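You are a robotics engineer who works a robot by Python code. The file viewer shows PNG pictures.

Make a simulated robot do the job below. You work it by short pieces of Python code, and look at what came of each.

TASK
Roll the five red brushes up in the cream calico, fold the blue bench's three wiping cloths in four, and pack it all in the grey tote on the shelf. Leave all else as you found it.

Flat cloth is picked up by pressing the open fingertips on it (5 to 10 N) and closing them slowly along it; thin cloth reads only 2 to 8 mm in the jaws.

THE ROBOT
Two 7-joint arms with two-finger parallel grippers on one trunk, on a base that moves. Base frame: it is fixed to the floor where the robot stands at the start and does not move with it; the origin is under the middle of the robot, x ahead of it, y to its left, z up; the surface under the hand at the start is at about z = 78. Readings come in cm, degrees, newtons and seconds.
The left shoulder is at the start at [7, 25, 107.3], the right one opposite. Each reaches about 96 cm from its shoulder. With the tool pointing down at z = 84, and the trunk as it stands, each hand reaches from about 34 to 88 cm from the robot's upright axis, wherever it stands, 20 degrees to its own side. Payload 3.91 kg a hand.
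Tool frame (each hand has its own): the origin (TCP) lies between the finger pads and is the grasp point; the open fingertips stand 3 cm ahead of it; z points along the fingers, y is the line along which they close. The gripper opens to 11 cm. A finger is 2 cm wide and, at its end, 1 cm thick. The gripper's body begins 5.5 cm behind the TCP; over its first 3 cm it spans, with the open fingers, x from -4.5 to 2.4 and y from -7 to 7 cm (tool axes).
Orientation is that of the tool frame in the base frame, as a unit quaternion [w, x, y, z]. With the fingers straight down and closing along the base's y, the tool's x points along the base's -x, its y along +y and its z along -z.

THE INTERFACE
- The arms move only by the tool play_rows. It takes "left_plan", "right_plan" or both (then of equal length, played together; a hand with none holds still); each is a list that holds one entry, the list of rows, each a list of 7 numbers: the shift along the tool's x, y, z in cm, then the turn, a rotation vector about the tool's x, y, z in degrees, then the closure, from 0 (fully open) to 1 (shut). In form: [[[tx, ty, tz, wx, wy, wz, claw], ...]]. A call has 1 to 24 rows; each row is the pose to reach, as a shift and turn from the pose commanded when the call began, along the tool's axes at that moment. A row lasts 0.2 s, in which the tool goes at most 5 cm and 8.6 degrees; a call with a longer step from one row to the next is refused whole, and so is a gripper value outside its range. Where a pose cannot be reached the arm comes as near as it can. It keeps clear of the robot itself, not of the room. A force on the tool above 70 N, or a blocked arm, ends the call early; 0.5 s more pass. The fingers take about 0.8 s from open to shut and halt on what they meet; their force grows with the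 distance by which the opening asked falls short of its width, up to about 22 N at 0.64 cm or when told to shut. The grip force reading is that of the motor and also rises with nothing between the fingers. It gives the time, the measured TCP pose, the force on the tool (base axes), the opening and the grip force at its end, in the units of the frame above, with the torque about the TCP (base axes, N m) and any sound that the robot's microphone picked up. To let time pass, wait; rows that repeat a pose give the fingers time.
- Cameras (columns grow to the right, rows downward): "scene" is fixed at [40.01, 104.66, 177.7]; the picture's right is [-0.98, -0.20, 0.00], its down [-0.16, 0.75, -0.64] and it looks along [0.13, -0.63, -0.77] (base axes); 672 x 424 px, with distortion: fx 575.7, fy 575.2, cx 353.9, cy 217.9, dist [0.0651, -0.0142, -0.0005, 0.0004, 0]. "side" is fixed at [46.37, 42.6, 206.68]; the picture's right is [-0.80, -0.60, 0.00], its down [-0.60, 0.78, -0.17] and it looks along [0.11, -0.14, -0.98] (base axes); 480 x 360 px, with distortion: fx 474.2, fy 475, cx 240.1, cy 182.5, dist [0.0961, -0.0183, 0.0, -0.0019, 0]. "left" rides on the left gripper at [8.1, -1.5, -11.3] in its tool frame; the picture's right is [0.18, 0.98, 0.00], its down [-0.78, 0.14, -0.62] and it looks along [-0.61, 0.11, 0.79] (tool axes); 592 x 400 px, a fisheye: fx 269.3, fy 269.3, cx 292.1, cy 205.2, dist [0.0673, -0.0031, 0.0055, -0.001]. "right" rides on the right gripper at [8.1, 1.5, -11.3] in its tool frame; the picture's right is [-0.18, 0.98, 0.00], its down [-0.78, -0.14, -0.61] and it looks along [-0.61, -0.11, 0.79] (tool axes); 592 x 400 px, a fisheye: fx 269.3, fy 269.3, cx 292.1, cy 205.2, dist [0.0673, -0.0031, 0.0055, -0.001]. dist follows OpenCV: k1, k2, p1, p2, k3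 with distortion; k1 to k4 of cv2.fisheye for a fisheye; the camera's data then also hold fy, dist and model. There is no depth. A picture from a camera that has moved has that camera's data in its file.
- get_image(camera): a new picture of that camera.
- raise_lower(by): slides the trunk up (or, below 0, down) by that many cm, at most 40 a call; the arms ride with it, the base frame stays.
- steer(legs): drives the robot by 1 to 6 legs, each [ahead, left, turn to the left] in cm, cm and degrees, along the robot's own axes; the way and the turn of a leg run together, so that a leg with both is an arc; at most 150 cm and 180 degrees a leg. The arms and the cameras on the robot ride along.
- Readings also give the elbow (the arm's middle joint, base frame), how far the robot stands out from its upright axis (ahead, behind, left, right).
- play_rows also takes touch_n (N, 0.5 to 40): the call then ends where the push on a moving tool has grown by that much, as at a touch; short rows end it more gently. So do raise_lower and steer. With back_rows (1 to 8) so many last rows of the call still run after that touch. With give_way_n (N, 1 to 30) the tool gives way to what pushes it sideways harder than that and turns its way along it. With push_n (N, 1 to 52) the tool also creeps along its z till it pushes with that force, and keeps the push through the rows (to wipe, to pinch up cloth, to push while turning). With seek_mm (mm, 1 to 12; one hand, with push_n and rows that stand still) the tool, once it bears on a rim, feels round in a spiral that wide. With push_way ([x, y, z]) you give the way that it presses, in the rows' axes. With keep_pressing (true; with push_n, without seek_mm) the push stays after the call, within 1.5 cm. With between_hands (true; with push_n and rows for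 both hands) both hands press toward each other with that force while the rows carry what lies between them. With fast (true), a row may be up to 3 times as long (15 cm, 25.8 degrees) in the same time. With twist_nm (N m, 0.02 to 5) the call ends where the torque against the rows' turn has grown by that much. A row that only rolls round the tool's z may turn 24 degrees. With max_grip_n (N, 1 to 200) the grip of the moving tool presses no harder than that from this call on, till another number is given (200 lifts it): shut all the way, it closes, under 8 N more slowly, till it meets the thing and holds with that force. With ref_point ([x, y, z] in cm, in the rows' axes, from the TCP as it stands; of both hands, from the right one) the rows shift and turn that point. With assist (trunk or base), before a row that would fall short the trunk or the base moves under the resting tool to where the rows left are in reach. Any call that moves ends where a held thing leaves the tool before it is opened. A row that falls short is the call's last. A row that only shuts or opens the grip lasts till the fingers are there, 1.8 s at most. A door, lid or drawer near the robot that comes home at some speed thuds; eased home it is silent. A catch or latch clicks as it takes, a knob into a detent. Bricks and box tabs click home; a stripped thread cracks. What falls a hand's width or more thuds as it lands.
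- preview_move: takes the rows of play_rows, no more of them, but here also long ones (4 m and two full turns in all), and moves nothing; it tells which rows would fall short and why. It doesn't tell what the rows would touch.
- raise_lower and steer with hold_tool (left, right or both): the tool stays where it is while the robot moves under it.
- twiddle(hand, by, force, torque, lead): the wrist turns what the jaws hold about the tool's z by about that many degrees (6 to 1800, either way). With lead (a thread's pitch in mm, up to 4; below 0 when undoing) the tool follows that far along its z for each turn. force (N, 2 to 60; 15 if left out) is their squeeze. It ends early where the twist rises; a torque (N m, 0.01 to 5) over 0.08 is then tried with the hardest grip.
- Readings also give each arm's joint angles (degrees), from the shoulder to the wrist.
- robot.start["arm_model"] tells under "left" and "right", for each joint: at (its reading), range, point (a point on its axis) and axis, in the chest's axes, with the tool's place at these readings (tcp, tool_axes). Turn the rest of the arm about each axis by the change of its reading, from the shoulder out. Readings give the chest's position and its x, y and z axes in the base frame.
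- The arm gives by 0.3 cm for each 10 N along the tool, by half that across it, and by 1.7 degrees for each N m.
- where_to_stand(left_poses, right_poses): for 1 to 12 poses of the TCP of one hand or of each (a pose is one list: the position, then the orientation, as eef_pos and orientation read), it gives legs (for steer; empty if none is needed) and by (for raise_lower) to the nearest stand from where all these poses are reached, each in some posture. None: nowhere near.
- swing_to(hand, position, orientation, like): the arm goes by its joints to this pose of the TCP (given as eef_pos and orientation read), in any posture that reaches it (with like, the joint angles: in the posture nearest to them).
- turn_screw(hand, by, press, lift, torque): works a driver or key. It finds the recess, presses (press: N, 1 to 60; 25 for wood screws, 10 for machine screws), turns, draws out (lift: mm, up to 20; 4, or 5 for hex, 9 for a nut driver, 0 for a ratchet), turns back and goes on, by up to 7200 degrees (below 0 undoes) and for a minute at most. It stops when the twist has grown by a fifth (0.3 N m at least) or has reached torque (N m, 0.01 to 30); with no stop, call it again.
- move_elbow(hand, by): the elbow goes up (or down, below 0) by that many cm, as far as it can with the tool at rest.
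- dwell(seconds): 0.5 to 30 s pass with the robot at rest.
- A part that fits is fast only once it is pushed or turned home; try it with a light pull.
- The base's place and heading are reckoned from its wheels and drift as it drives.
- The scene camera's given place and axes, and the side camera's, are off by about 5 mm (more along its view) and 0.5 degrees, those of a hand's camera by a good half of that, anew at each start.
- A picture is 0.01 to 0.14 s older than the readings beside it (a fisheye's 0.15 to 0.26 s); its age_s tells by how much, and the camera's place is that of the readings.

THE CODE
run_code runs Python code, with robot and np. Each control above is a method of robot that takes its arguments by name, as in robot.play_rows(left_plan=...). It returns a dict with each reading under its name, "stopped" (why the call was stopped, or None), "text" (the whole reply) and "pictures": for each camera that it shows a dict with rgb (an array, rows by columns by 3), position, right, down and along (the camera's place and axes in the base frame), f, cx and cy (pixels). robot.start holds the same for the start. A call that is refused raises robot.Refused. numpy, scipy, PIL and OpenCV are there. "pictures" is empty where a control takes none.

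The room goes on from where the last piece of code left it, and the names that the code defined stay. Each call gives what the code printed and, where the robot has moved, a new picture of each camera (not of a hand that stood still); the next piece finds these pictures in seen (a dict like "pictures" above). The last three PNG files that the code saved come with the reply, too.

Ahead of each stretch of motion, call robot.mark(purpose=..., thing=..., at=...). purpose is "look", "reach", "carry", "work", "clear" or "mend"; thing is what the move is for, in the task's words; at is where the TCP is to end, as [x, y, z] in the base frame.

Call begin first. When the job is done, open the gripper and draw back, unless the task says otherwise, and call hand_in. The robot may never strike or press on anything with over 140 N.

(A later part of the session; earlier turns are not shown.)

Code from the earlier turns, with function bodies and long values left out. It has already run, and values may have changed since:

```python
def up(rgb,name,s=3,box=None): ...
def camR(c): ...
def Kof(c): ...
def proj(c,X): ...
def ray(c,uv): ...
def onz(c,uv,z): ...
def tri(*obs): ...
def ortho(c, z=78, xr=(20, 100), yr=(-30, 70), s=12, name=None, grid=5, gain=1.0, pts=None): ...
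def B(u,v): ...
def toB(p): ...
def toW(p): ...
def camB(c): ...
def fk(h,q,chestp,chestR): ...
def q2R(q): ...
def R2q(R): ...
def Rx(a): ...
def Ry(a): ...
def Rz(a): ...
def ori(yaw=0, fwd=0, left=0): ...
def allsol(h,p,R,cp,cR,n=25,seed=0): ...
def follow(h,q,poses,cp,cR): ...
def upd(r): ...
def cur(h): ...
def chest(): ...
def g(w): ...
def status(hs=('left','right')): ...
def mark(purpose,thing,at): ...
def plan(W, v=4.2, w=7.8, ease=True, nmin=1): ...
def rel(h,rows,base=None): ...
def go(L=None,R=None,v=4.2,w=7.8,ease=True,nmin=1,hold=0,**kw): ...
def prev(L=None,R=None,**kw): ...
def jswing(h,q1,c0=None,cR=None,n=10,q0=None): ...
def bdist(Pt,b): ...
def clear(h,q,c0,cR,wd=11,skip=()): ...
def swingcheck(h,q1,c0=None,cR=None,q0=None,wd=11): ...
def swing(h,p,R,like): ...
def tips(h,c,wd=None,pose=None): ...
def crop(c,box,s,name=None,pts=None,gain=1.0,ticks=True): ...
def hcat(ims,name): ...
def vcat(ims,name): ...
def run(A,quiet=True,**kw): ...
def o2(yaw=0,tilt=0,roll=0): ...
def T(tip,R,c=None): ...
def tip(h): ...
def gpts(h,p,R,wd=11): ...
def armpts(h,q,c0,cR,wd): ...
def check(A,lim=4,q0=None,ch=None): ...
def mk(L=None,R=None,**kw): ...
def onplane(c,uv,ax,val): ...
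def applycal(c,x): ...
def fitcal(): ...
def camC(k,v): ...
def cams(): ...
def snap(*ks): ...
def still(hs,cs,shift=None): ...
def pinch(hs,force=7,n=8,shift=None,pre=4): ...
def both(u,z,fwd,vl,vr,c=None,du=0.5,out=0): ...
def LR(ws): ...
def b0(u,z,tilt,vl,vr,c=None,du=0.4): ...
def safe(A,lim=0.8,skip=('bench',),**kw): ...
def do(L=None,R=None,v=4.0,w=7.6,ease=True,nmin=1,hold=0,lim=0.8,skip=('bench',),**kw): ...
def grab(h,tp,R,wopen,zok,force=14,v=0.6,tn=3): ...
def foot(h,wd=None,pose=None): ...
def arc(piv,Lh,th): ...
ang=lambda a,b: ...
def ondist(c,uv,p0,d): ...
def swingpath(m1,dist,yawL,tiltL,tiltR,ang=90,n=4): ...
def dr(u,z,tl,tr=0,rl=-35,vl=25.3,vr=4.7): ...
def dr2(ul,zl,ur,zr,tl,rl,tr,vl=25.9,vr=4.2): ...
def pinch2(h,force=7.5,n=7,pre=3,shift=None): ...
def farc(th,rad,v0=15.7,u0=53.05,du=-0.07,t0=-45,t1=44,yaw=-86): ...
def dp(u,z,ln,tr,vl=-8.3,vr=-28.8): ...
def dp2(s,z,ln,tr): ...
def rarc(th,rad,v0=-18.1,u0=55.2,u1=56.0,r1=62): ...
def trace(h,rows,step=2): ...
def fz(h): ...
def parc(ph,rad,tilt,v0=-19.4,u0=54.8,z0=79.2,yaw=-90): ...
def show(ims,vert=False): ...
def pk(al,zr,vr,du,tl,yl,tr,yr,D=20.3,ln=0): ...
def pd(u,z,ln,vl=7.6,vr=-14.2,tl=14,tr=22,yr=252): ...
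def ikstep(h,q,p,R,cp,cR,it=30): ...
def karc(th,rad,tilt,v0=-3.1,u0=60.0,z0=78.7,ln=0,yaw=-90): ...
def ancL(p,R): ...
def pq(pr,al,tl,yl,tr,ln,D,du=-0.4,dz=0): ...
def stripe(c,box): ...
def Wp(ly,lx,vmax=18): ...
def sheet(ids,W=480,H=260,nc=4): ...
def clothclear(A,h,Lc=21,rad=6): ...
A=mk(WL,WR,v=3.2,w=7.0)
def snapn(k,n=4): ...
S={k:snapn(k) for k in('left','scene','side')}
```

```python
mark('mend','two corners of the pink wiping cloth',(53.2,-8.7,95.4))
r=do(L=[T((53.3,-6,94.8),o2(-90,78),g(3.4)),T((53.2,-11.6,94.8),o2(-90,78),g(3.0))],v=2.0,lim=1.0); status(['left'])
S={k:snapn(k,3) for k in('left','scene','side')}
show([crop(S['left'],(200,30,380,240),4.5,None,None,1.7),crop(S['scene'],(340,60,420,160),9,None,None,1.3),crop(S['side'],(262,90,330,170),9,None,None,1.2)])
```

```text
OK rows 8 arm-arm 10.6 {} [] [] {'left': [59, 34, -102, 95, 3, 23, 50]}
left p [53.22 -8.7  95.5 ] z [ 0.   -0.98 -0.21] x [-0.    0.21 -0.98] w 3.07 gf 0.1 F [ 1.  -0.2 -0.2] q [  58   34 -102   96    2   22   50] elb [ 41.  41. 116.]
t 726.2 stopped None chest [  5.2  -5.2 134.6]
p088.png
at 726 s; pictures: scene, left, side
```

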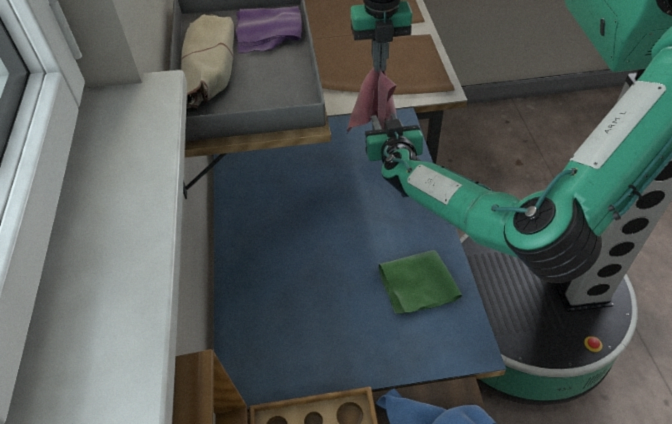

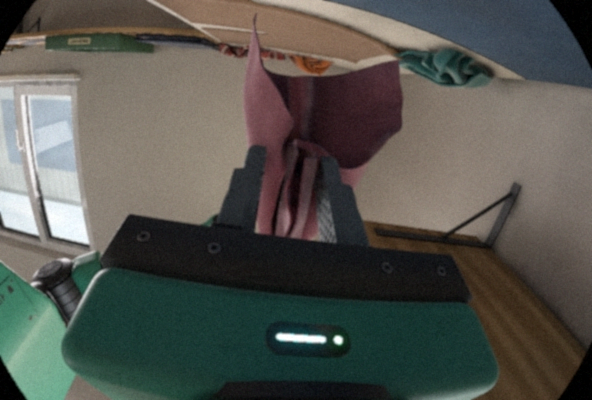

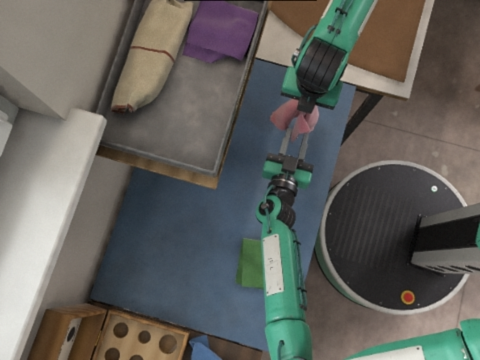

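View /workdir/runs/start0/p088.png

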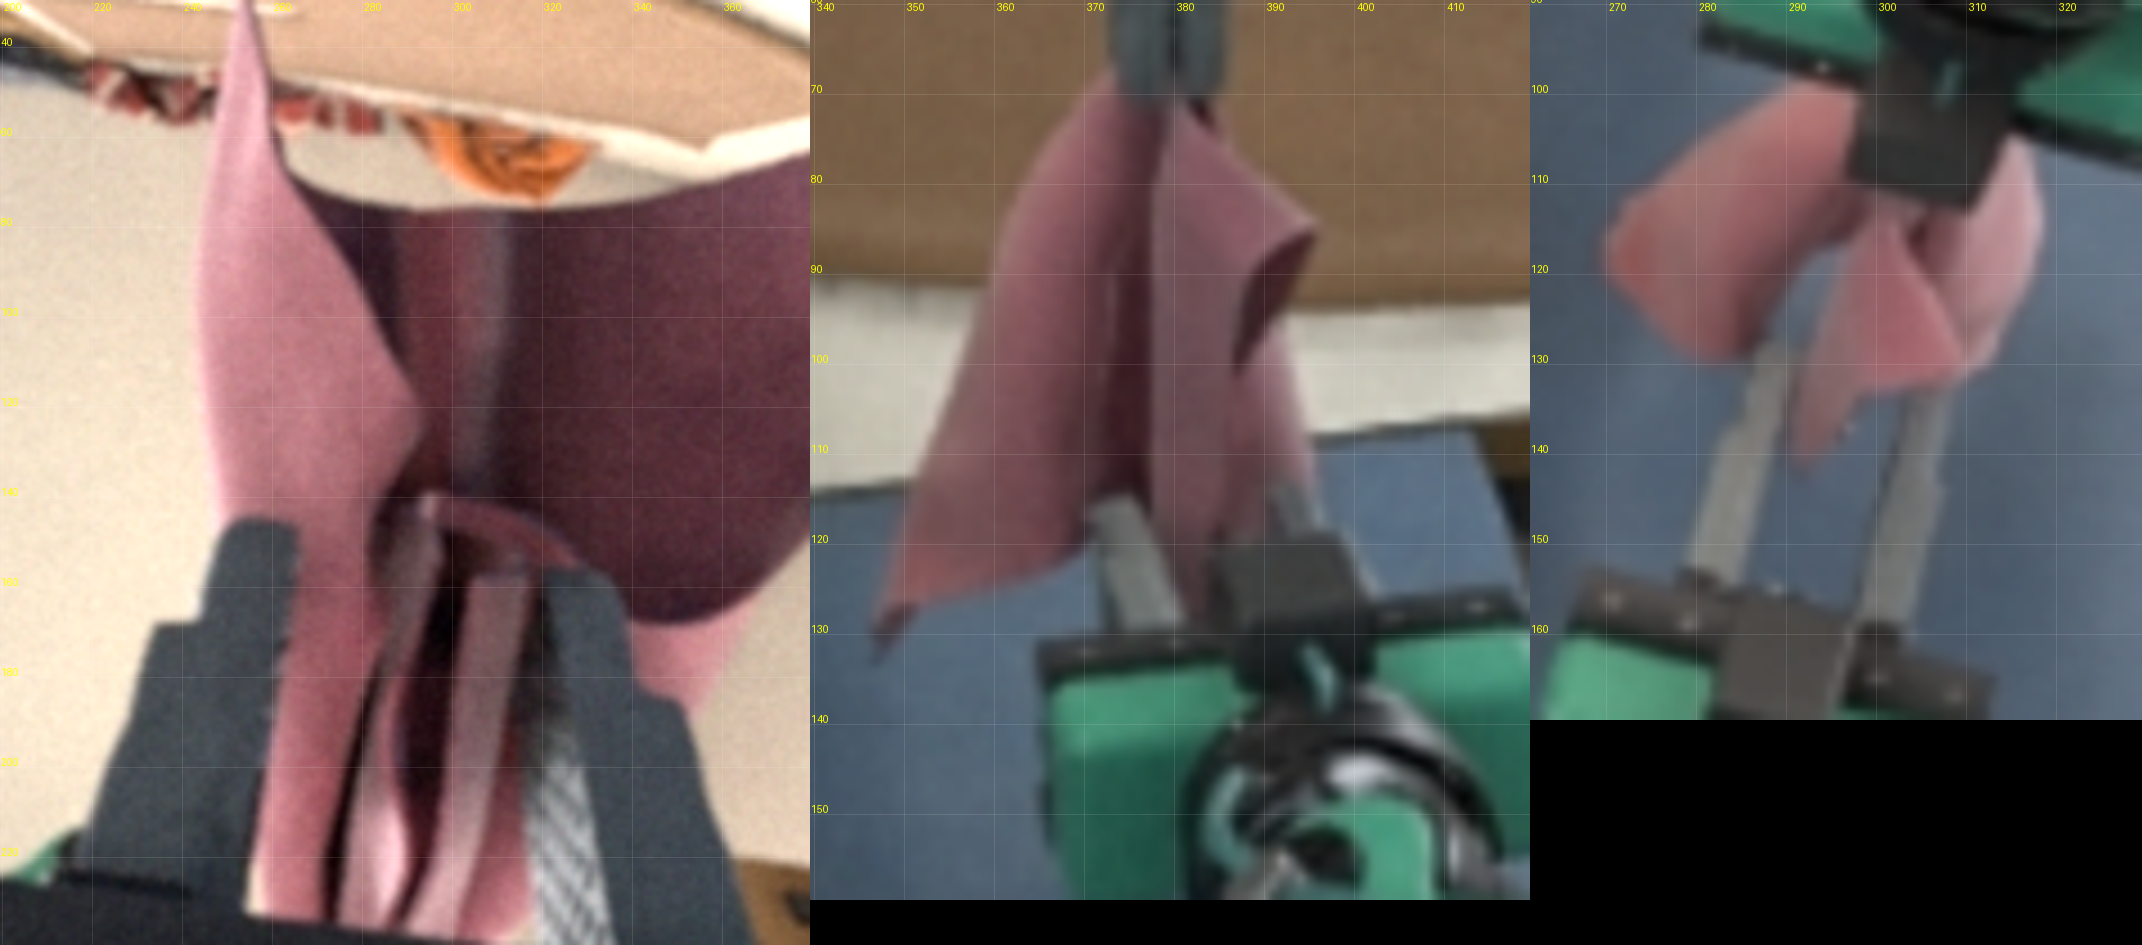

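```python
S2=snapn('left',6)
show([crop(S2,(240,110,345,240),8,None,None,1.8),crop(S['left'] if False else S2,(240,110,345,240),8,None,None,3.0)])
```

```text
p089.png
at 726 s; pictures: p089.png
```

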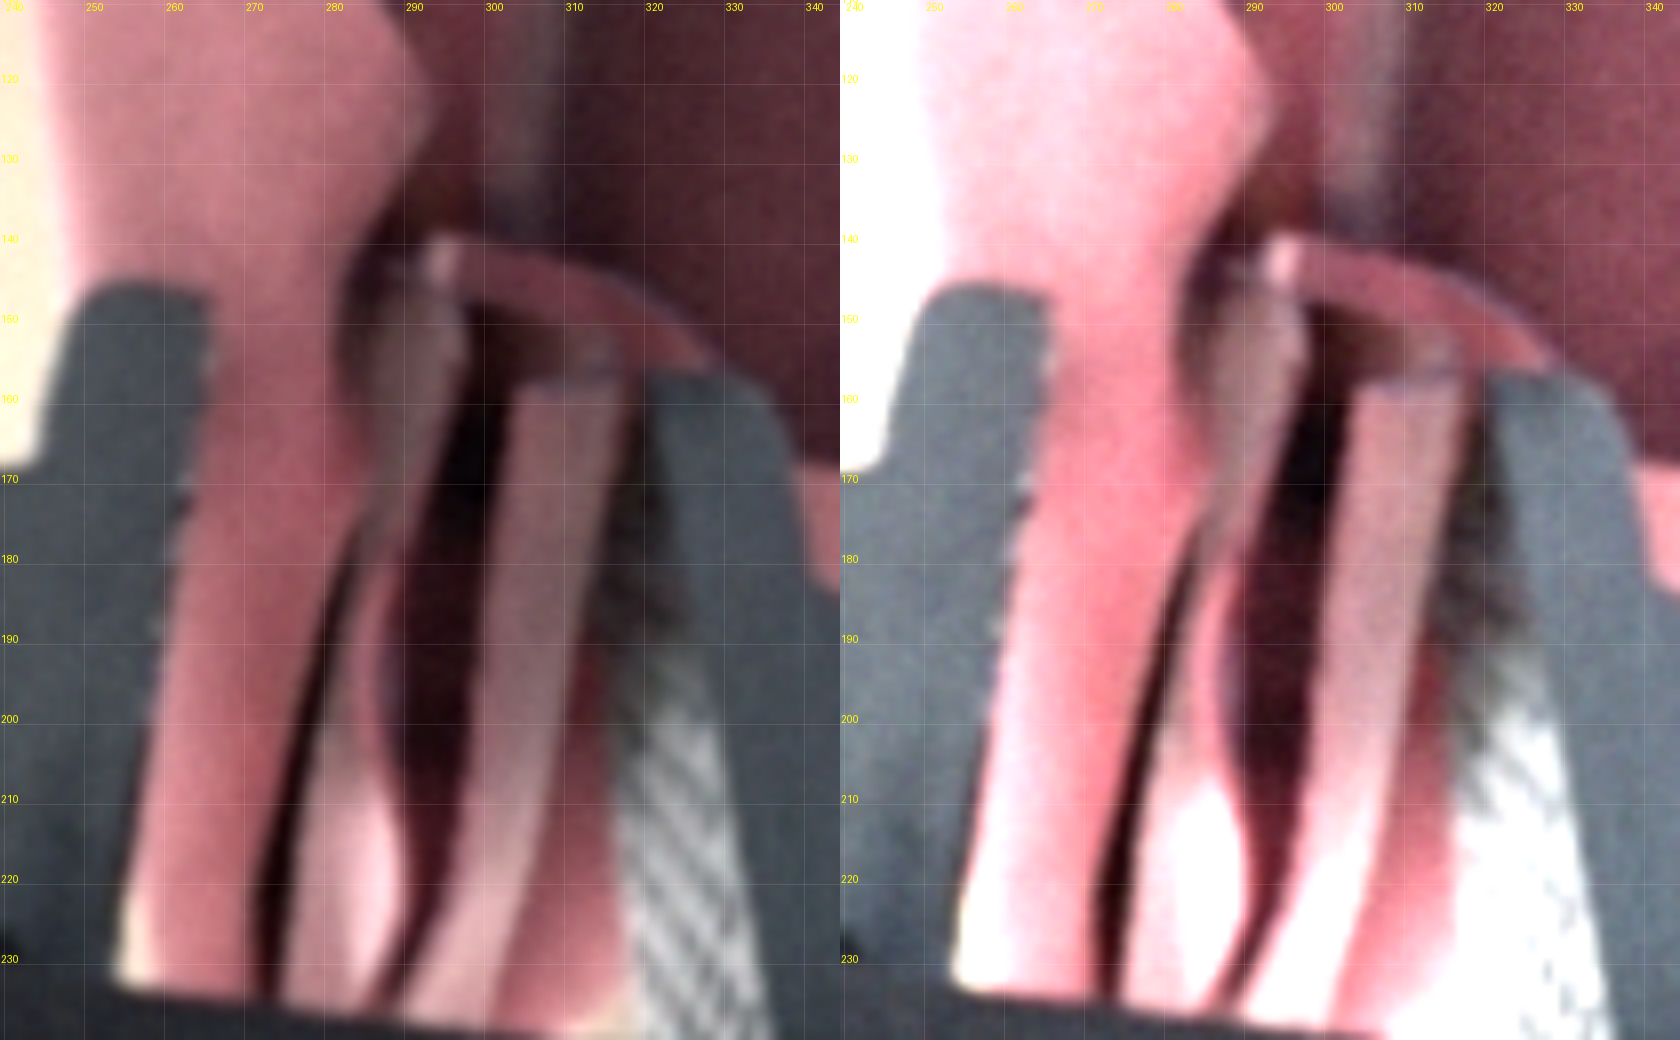

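```python
def recam(c,h,p0,R0):
    p,R=cur(h); M=R0@R.T; d=dict(c); d['position']=np.array(p0)+M@(np.array(c['position'])-p)
    for k in('right','down','along'): d[k]=M@np.array(c[k])
    return d
old=recam(S2,'left',[55.02,3.86,94.16],o2(-90,76))
print(tip('left'))
for nm,a,b in [('C1',(269.5,134),(304,158)),('C1 back',(279,134),(316,157)),('C2 lowest',(265.5,134),(297,150)),('C2 b',(266,137),(296,158)),('bright',(268,129),(294,141)),('edge2 bulge',(264,170),(290,218)),('lobe',(266,117),(293,122)),('C3',(244,52),(255,12)),('C4',(337,77),(399,61))]:
    print(nm,tri((old,a),(S2,b)))
```

```text
[ 53.24 -11.63  94.87]
C1 (array([53.17, -7.08, 92.94]), [0.0, 0.0])
C1 back (array([53.98, -8.59, 93.12]), [0.09, 0.09])
C2 lowest (array([52.86, -8.28, 93.07]), [0.15, 0.15])
C2 b (array([52.92, -8.37, 93.42]), [0.08, 0.08])
bright (array([ 52.9 , -10.53,  93.02]), [0.01, 0.01])
edge2 bulge (array([53.19, -8.48, 96.7 ]), [0.07, 0.07])
lobe (array([52.56, -8.86, 91.72]), [0.03, 0.03])
C3 (array([ 48.76, -16.61,  85.2 ]), [0.24, 0.24])
C4 (array([ 59.8 , -15.98,  86.42]), [0.2, 0.2])
at 726 s; pictures: none, as the robot has not moved
```

```python
mark('mend','pink wiping cloth',(54.9,-18.2,106.8))
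r=do(R=[T((54.9,-17.0,104.1),o2(90,22),1.0)],v=1.2,w=5,lim=1.0); status()
S={k:snapn(k,3) for k in('left','scene','side')}
show([crop(S['left'],(200,0,420,240),4,None,None,1.7),crop(S['scene'],(335,55,420,160),9,None,None,1.3)])
```

```text
OK rows 6 arm-arm 9.5 {} [] [] {'right': [67, 47, -77, 115, 83, -72, -25]}
left p [53.2  -8.72 95.49] z [ 0.   -0.98 -0.21] x [ 0.    0.21 -0.98] w 3.07 gf 0.1 F [ 0.4  0.1 -0.4] q [  58   34 -102   96    2   22   50] elb [ 41.  41. 116.]
right p [ 54.88 -18.05 106.82] z [-0.    0.38 -0.93] x [ 0.   -0.93 -0.38] w 0.25 gf 5.1 F [-0.4 -0.6  0.9] q [ 66  47 -77 116  82 -72 -25] elb [ 38. -58. 123.]
t 728.4 stopped None chest [  5.2  -5.3 134.6]
p090.png
at 730 s; pictures: scene, right, side, p090.png
```

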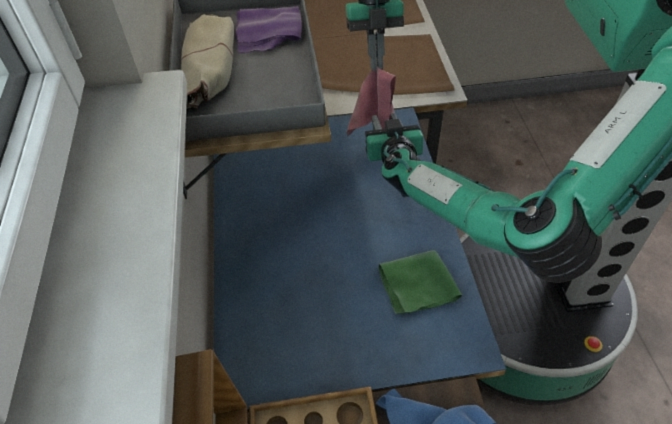

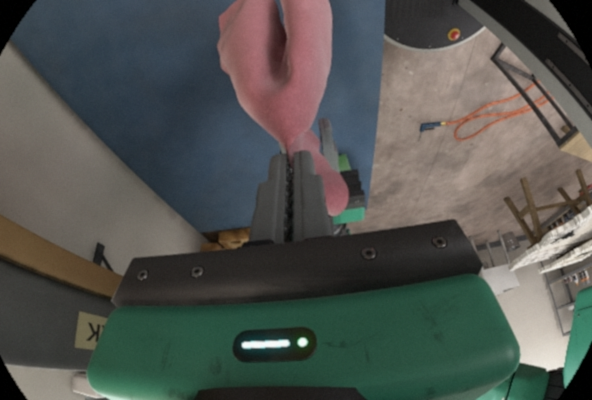

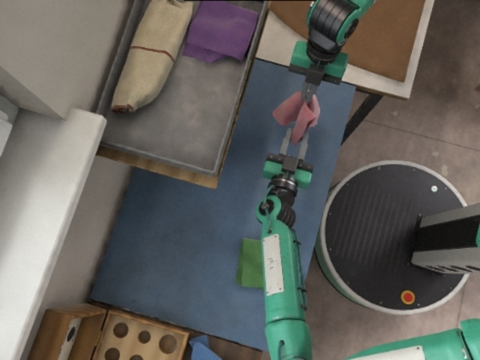

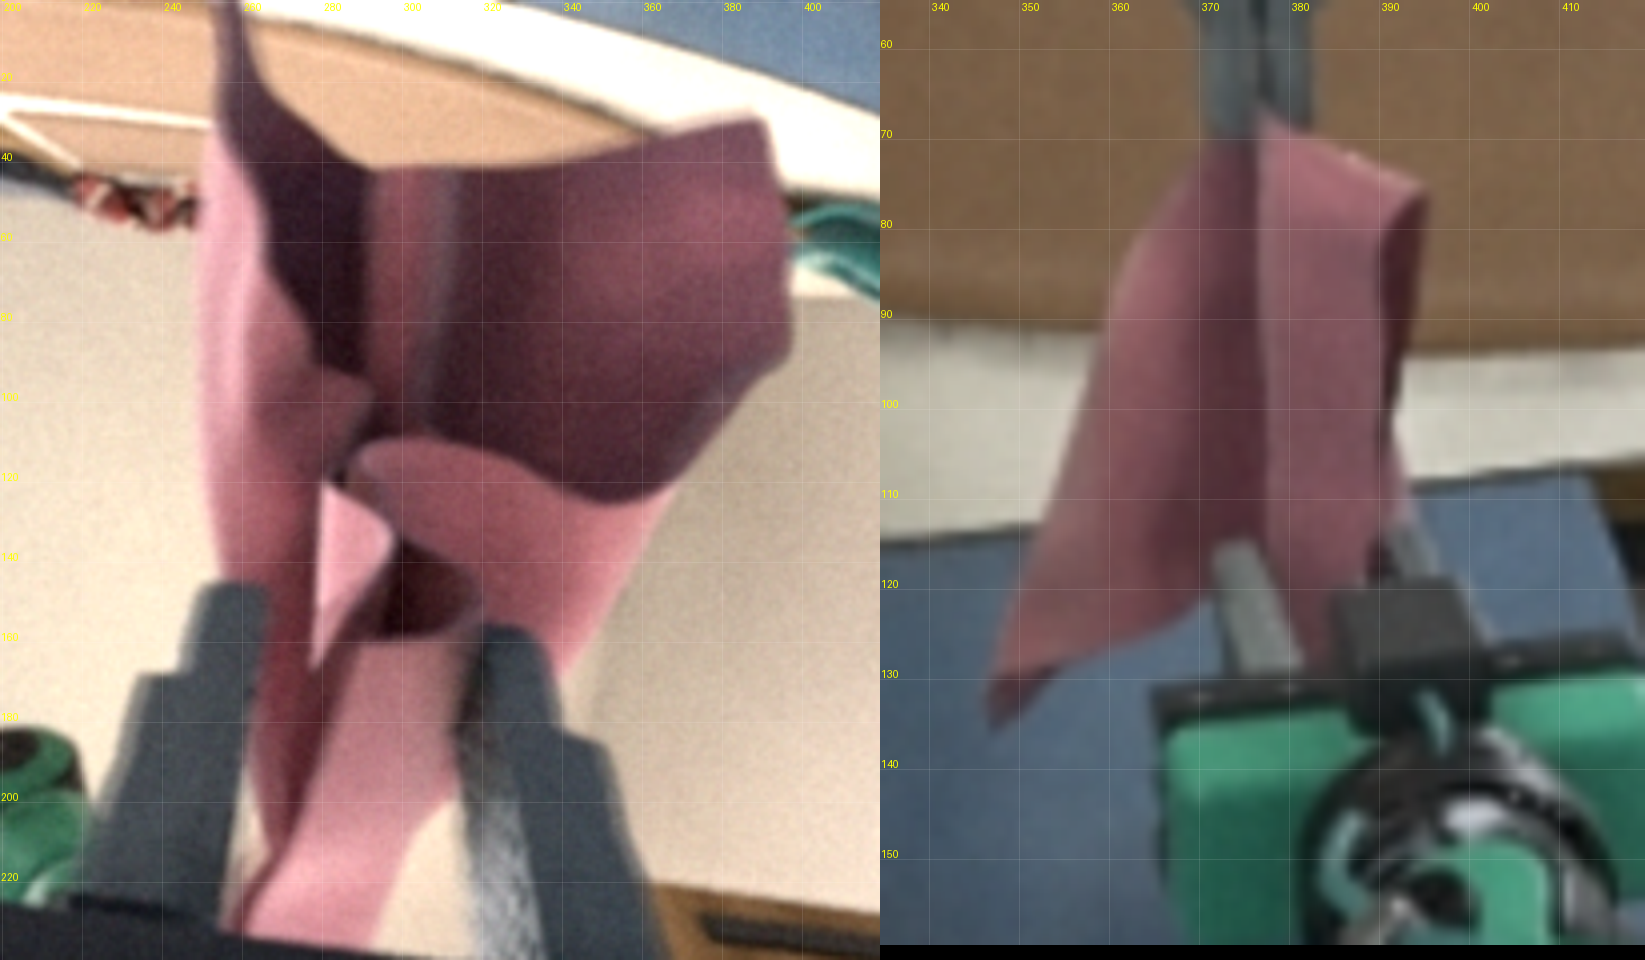

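```python
S={k:snapn(k,6) for k in('left','scene','side','right')}
show([crop(S['left'],(245,80,345,235),7,None,None,1.5),crop(S['side'],(268,85,325,155),11,None,None,1.2),crop(S['right'],(280,110,370,230),6,None,None,1.2)])
for uv in [(280,121),(297,133),(277,167),(288,160),(318,157),(292,97),(288,112)]:
    print(uv,[onplane(S['left'],uv,2,z).round(1) for z in(91,92,93,94)])
```

```text
p091.png
(280, 121) [array([51.8, -3.1, 91. ]), array([ 51.9, -10.1,  92. ]), array([ 52.1, -17.1,  93. ]), array([ 52.2, -24.1,  94. ])]
(297, 133) [array([52.2, -1.7, 91. ]), array([52.7, -7.4, 92. ]), array([ 53.2, -13.1,  93. ]), array([ 53.7, -18.7,  94. ])]
(277, 167) [array([51.8,  0.8, 91. ]), array([51.9, -2.3, 92. ]), array([52. , -5.4, 93. ]), array([52.1, -8.5, 94. ])]
(288, 160) [array([51.9,  0.5, 91. ]), array([52.2, -3. , 92. ]), array([52.4, -6.5, 93. ]), array([ 52.7, -10. ,  94. ])]
(318, 157) [array([52.4,  0. , 91. ]), array([53.1, -3.9, 92. ]), array([53.9, -7.8, 93. ]), array([ 54.6, -11.8,  94. ])]
(292, 97) [array([ 52.6, -16.8,  91. ]), array([ 53.6, -37.2,  92. ]), array([ 54.6, -57.5,  93. ]), array([ 55.5, -77.9,  94. ])]
(288, 112) [array([52.1, -5.7, 91. ]), array([ 52.5, -15.2,  92. ]), array([ 52.9, -24.7,  93. ]), array([ 53.3, -34.1,  94. ])]
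at 730 s; pictures: p091.png
```

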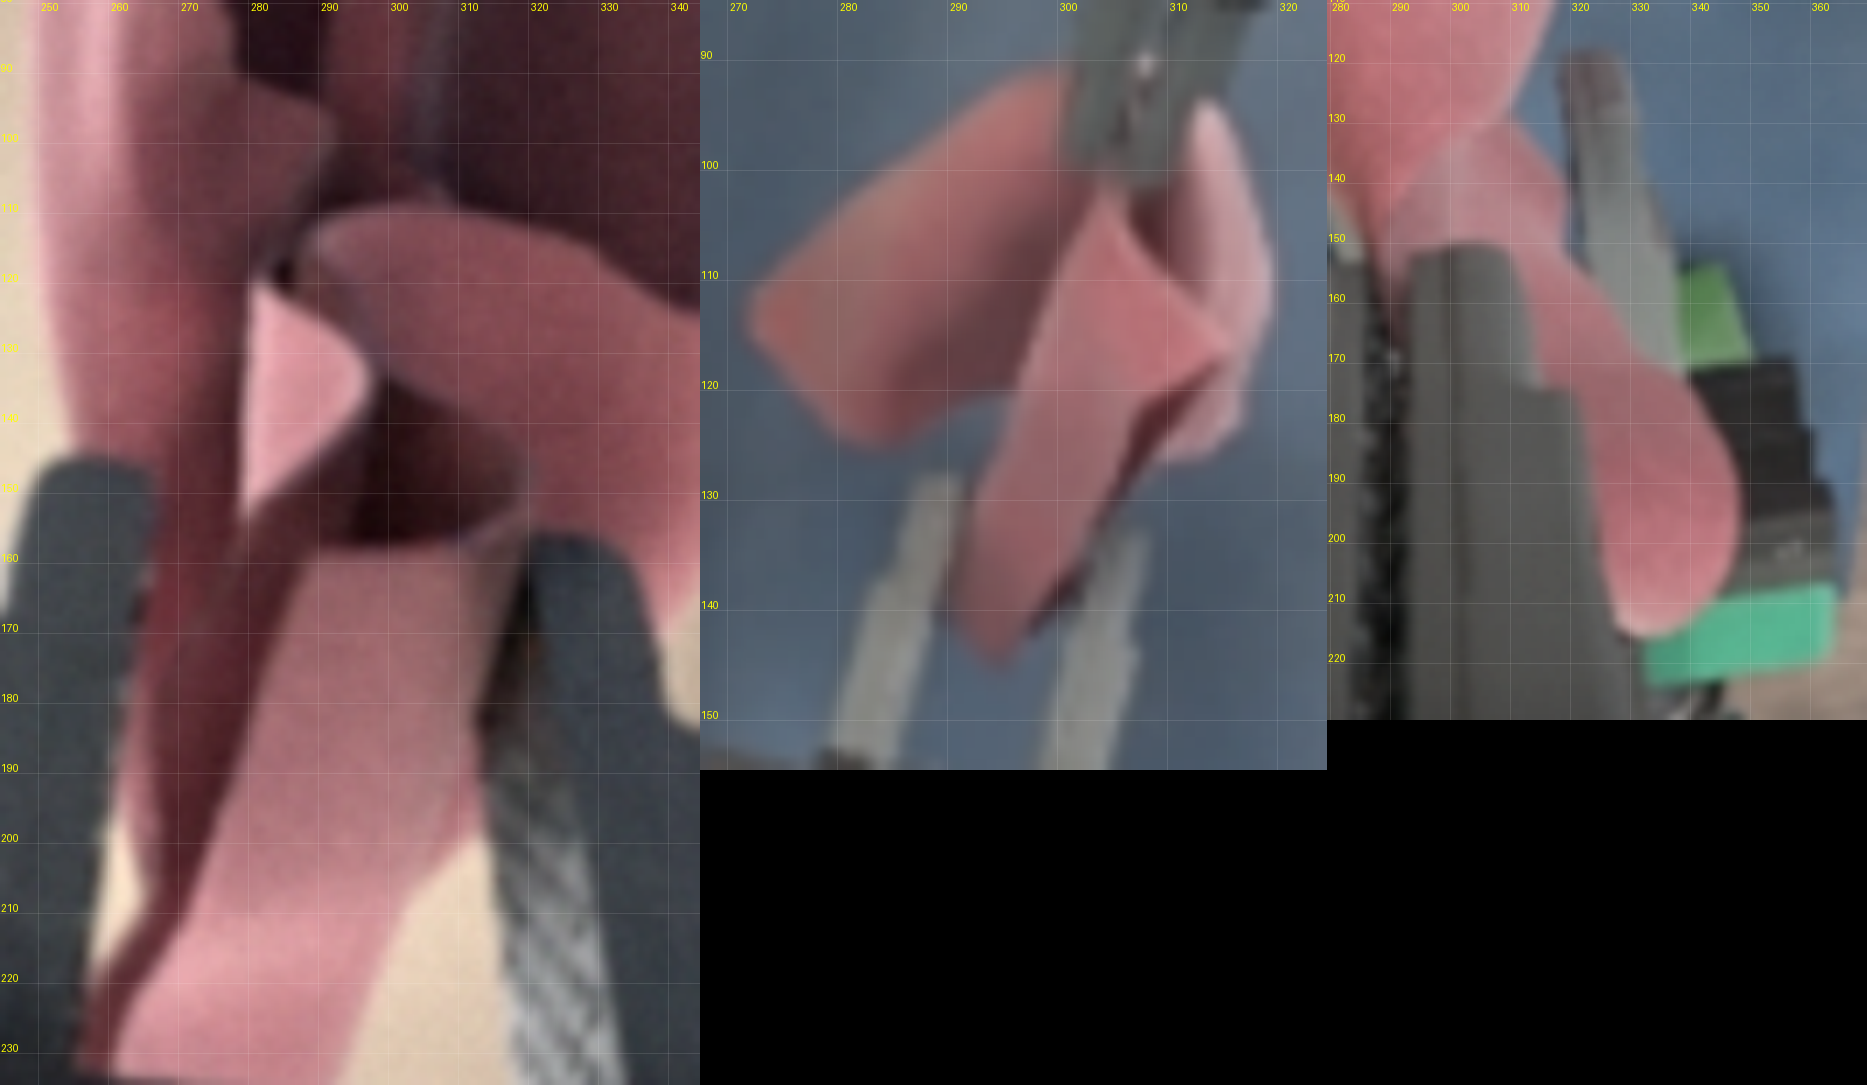

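```python
upd(robot.dwell(seconds=1.5))
S={k:snapn(k,5) for k in('left','scene','side')}
show([crop(S['left'],(245,80,345,235),7,None,None,1.5),crop(S['side'],(268,85,325,155),11,None,None,1.2),crop(S['scene'],(360,60,405,135),11,None,None,1.5)])
```

```text
p092.png
at 732 s; pictures: scene, side, p092.png
```

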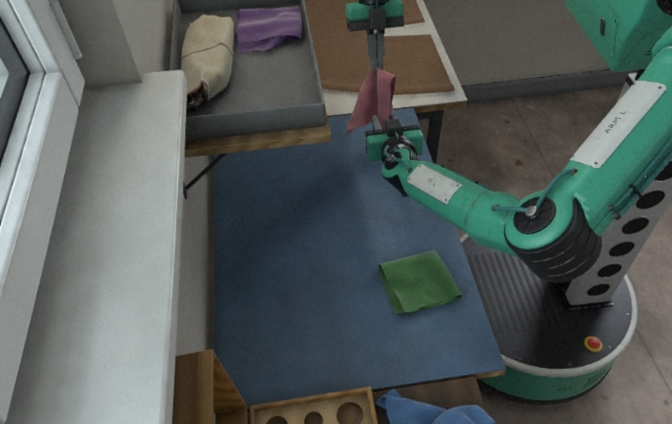

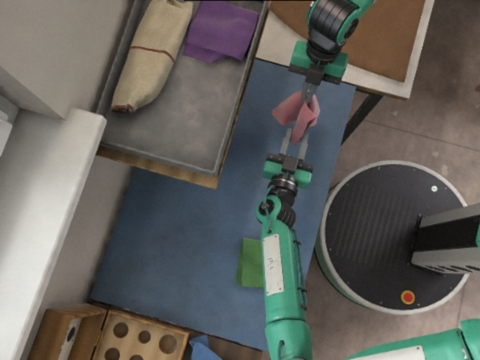

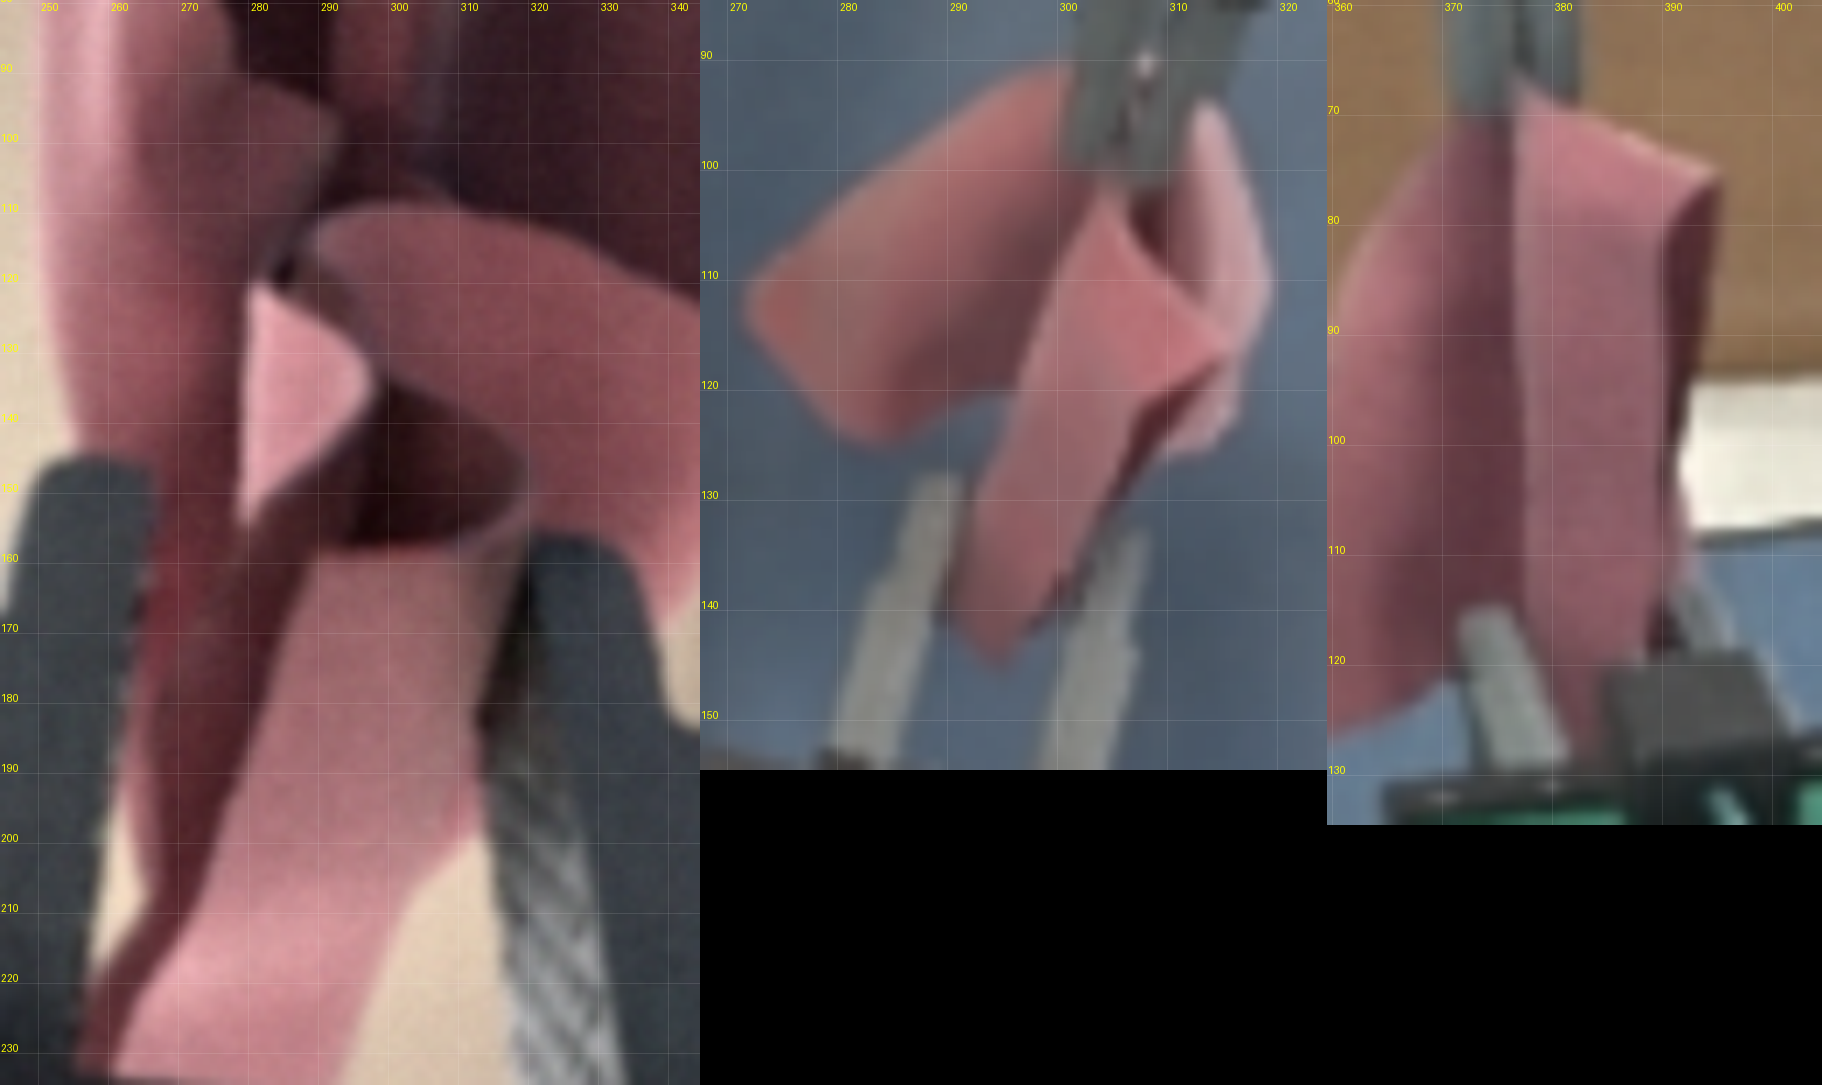

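```python
sd=dict(S['side']); sd['position']=np.array(sd['position'])+np.array([-0.8,0.3,-0.6])
for s in(-1,1): print(proj(sd,tip('left')+s*cur('left')[1][:,1]*2.03).round(1))
print('C1',tri((sd,(295,146)),(S['left'],(289,159))))
print('C1 back',tri((sd,(290,140)),(S['left'],(319,154))))
for a in [(297,142),(300,140),(302,138),(303,134)]: print('C2',a,tri((sd,a),(S['left'],(280,120))))
print('flute',tri((sd,(309,126)),(S['left'],(292,97))))
print('far flute',tri((sd,(284,125)),(S['left'],(350,124))))
print(tip('left'),tip('right'))
```

```text
[307.1 131.4]
[291.  126.6]
C1 (array([52.74, -7.78, 93.29]), [0.16, 0.16])
C1 back (array([54.29, -8.94, 93.11]), [0.19, 0.19])
C2 (297, 142) (array([52.28, -9.32, 91.82]), [0.36, 0.36])
C2 (300, 140) (array([52.  , -9.99, 91.93]), [0.07, 0.07])
C2 (302, 138) (array([ 51.84, -10.6 ,  92.02]), [0.1, 0.1])
C2 (303, 134) (array([ 51.88, -11.61,  92.16]), [0.08, 0.08])
flute (array([ 51.7 , -14.37,  90.95]), [0.84, 0.84])
far flute (array([ 56.64, -12.67,  91.73]), [0.31, 0.31])
[ 53.21 -11.67  94.88] [ 54.87 -16.91 104.03]
at 732 s; pictures: none, as the robot has not moved
```

```python
mark('mend','corner of the pink wiping cloth',(53.4,-7.0,95.1))
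r=do(L=[T((53.3,-9.75,93.9),o2(-90,66),g(2.8))],v=1.2,w=6,lim=1.0)
S1=snapn('left',3)
p,R=cur('left')
A={'left':[(p,R,g(1.8)),(p,R,g(0.8)),(p,R,1.0),(p,R,1.0)]}
run(A); status(['left'])
S={k:snapn(k,3) for k in('left','side')}
show([crop(S1,(235,80,355,235),5.5,None,None,1.5),crop(S['left'],(235,80,355,235),5.5,None,None,1.5),crop(S['side'],(268,85,325,155),11,None,None,1.2)])
```

```text
OK rows 3 arm-arm 10.2 {} [] [] {'left': [70, 34, -114, 99, 0, 14, 59]}
left p [53.27 -7.01 95.05] z [-0.   -0.91 -0.4 ] x [-0.    0.4  -0.91] w 0.25 gf 18.3 F [ 0.7  0.2 -0.2] q [  71   34 -115  100    0   14   58] elb [ 44.  41. 122.]
t 733.9 stopped None chest [  5.2  -5.3 134.6]
p093.png
at 734 s; pictures: scene, left, side, p093.png
```

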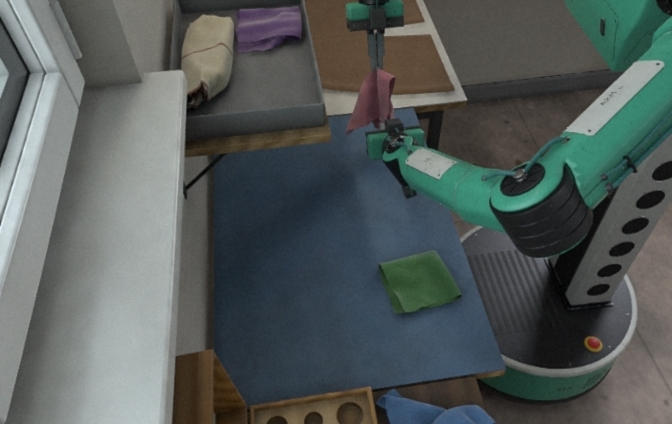

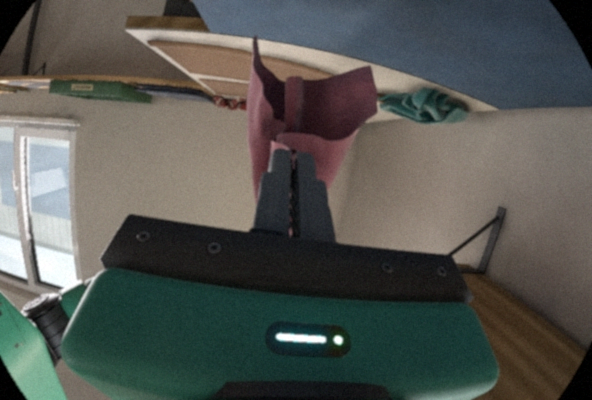

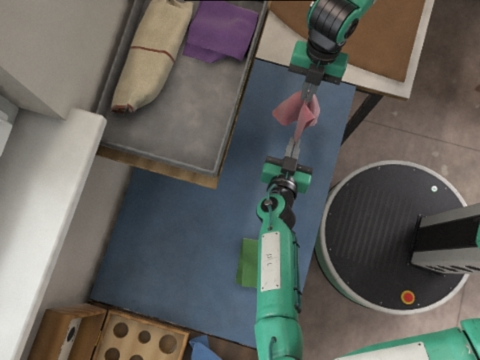

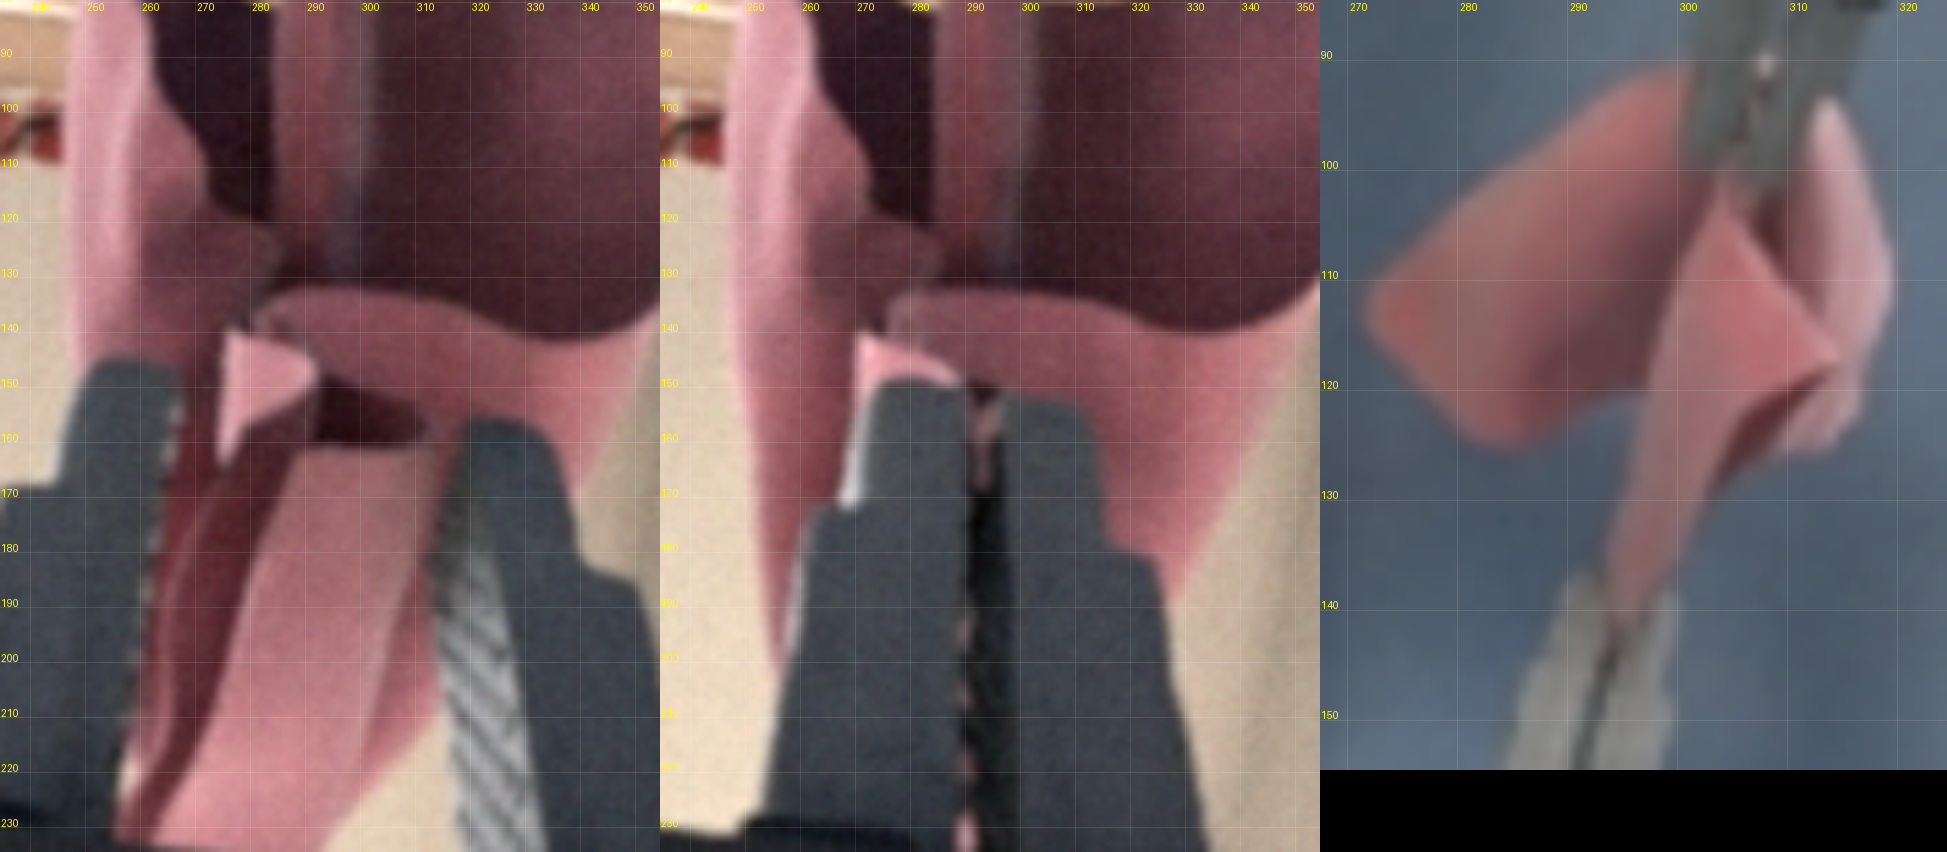

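```python
def GC(G,d,D=12.0): d=np.array(d,float); return np.array(G)+D*d/np.linalg.norm(d)
Gs=[(58.5,-19,103),(60,-20,98),(53.5,-17,92.8)]
ds=[(-0.2,0.85,-0.49),(-0.33,0.93,-0.15),(-0.36,0.93,0.05)]
RR=[Ry(-10)@Rx(14)@o2(122,0),Ry(-18)@Rx(12)@o2(158,0),Ry(-10)@Rx(12)@o2(178,0)]
RL=[Ry(-3)@o2(-90,48),Ry(-10)@o2(-90,30),Ry(-16)@o2(-90,24)]
WR=[T(G,R,1.0) for G,R in zip(Gs,RR)]; WL=[T(GC(G,d),R,1.0) for G,d,R in zip(Gs,ds,RL)]
A=mk(WL,WR,v=2.2,w=7.0)
print([round(float(np.linalg.norm(a[0]+3*a[1][:,2]-b[0]-3*b[1][:,2])),1) for a,b in zip(A['left'],A['right'])])
if safe(A,1.0):
    mark('mend','pink wiping cloth',(53,-17.6,95.7))
    run(A); status()
    S={k:snapn(k,2) for k in('left','scene','side','right')}
    show([crop(S['left'],(100,0,500,260),2,None,None,1.3),crop(S['right'],(100,0,500,260),2,None,None,1.2)])
    show([crop(S['side'],(240,70,340,170),8,None,None,1.2),crop(S['scene'],(300,90,440,220),6,None,None,1.3)])
```

```text
[12.3, 12.0, 11.8, 11.7, 11.8, 12.0, 12.2, 12.2, 12.1, 12.0, 12.0, 12.0, 11.9, 12.0, 12.0, 12.0]
OK rows 16 arm-arm 8.3 {('right', 'shelf'): (1.3, 11, 26), ('right', 'toteF'): (2.0, 11, 26), ('right', 'toteR'): (2.9, 9, 26)} [] [] {'left': [104, 8, -146, 120, 20, -30, 66], 'right': [67, 43, -96, 116, 57, -65, -100]}
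left p [48.47 -4.58 96.1 ] z [ 0.26 -0.41 -0.88] x [ 0.12  0.91 -0.39] w 0.25 gf 18.3 F [ 0.1 -0.6  0. ] q [ 101   12 -141  121   26  -34   55] elb [ 51.  27. 140.]
right p [ 53.04 -17.56  95.7 ] z [ 0.17  0.21 -0.96] x [ 0.99 -0.04  0.17] w 0.25 gf 5.4 F [-0.7  0.1  0.9] q [ 67  43 -97 117  57 -64 -99] elb [ 40. -56. 123.]
t 737.6 stopped None chest [  5.2  -5.3 134.5]
p094.png
p095.png
at 738 s; pictures: scene, right, left, side, p094.png, p095.png
```

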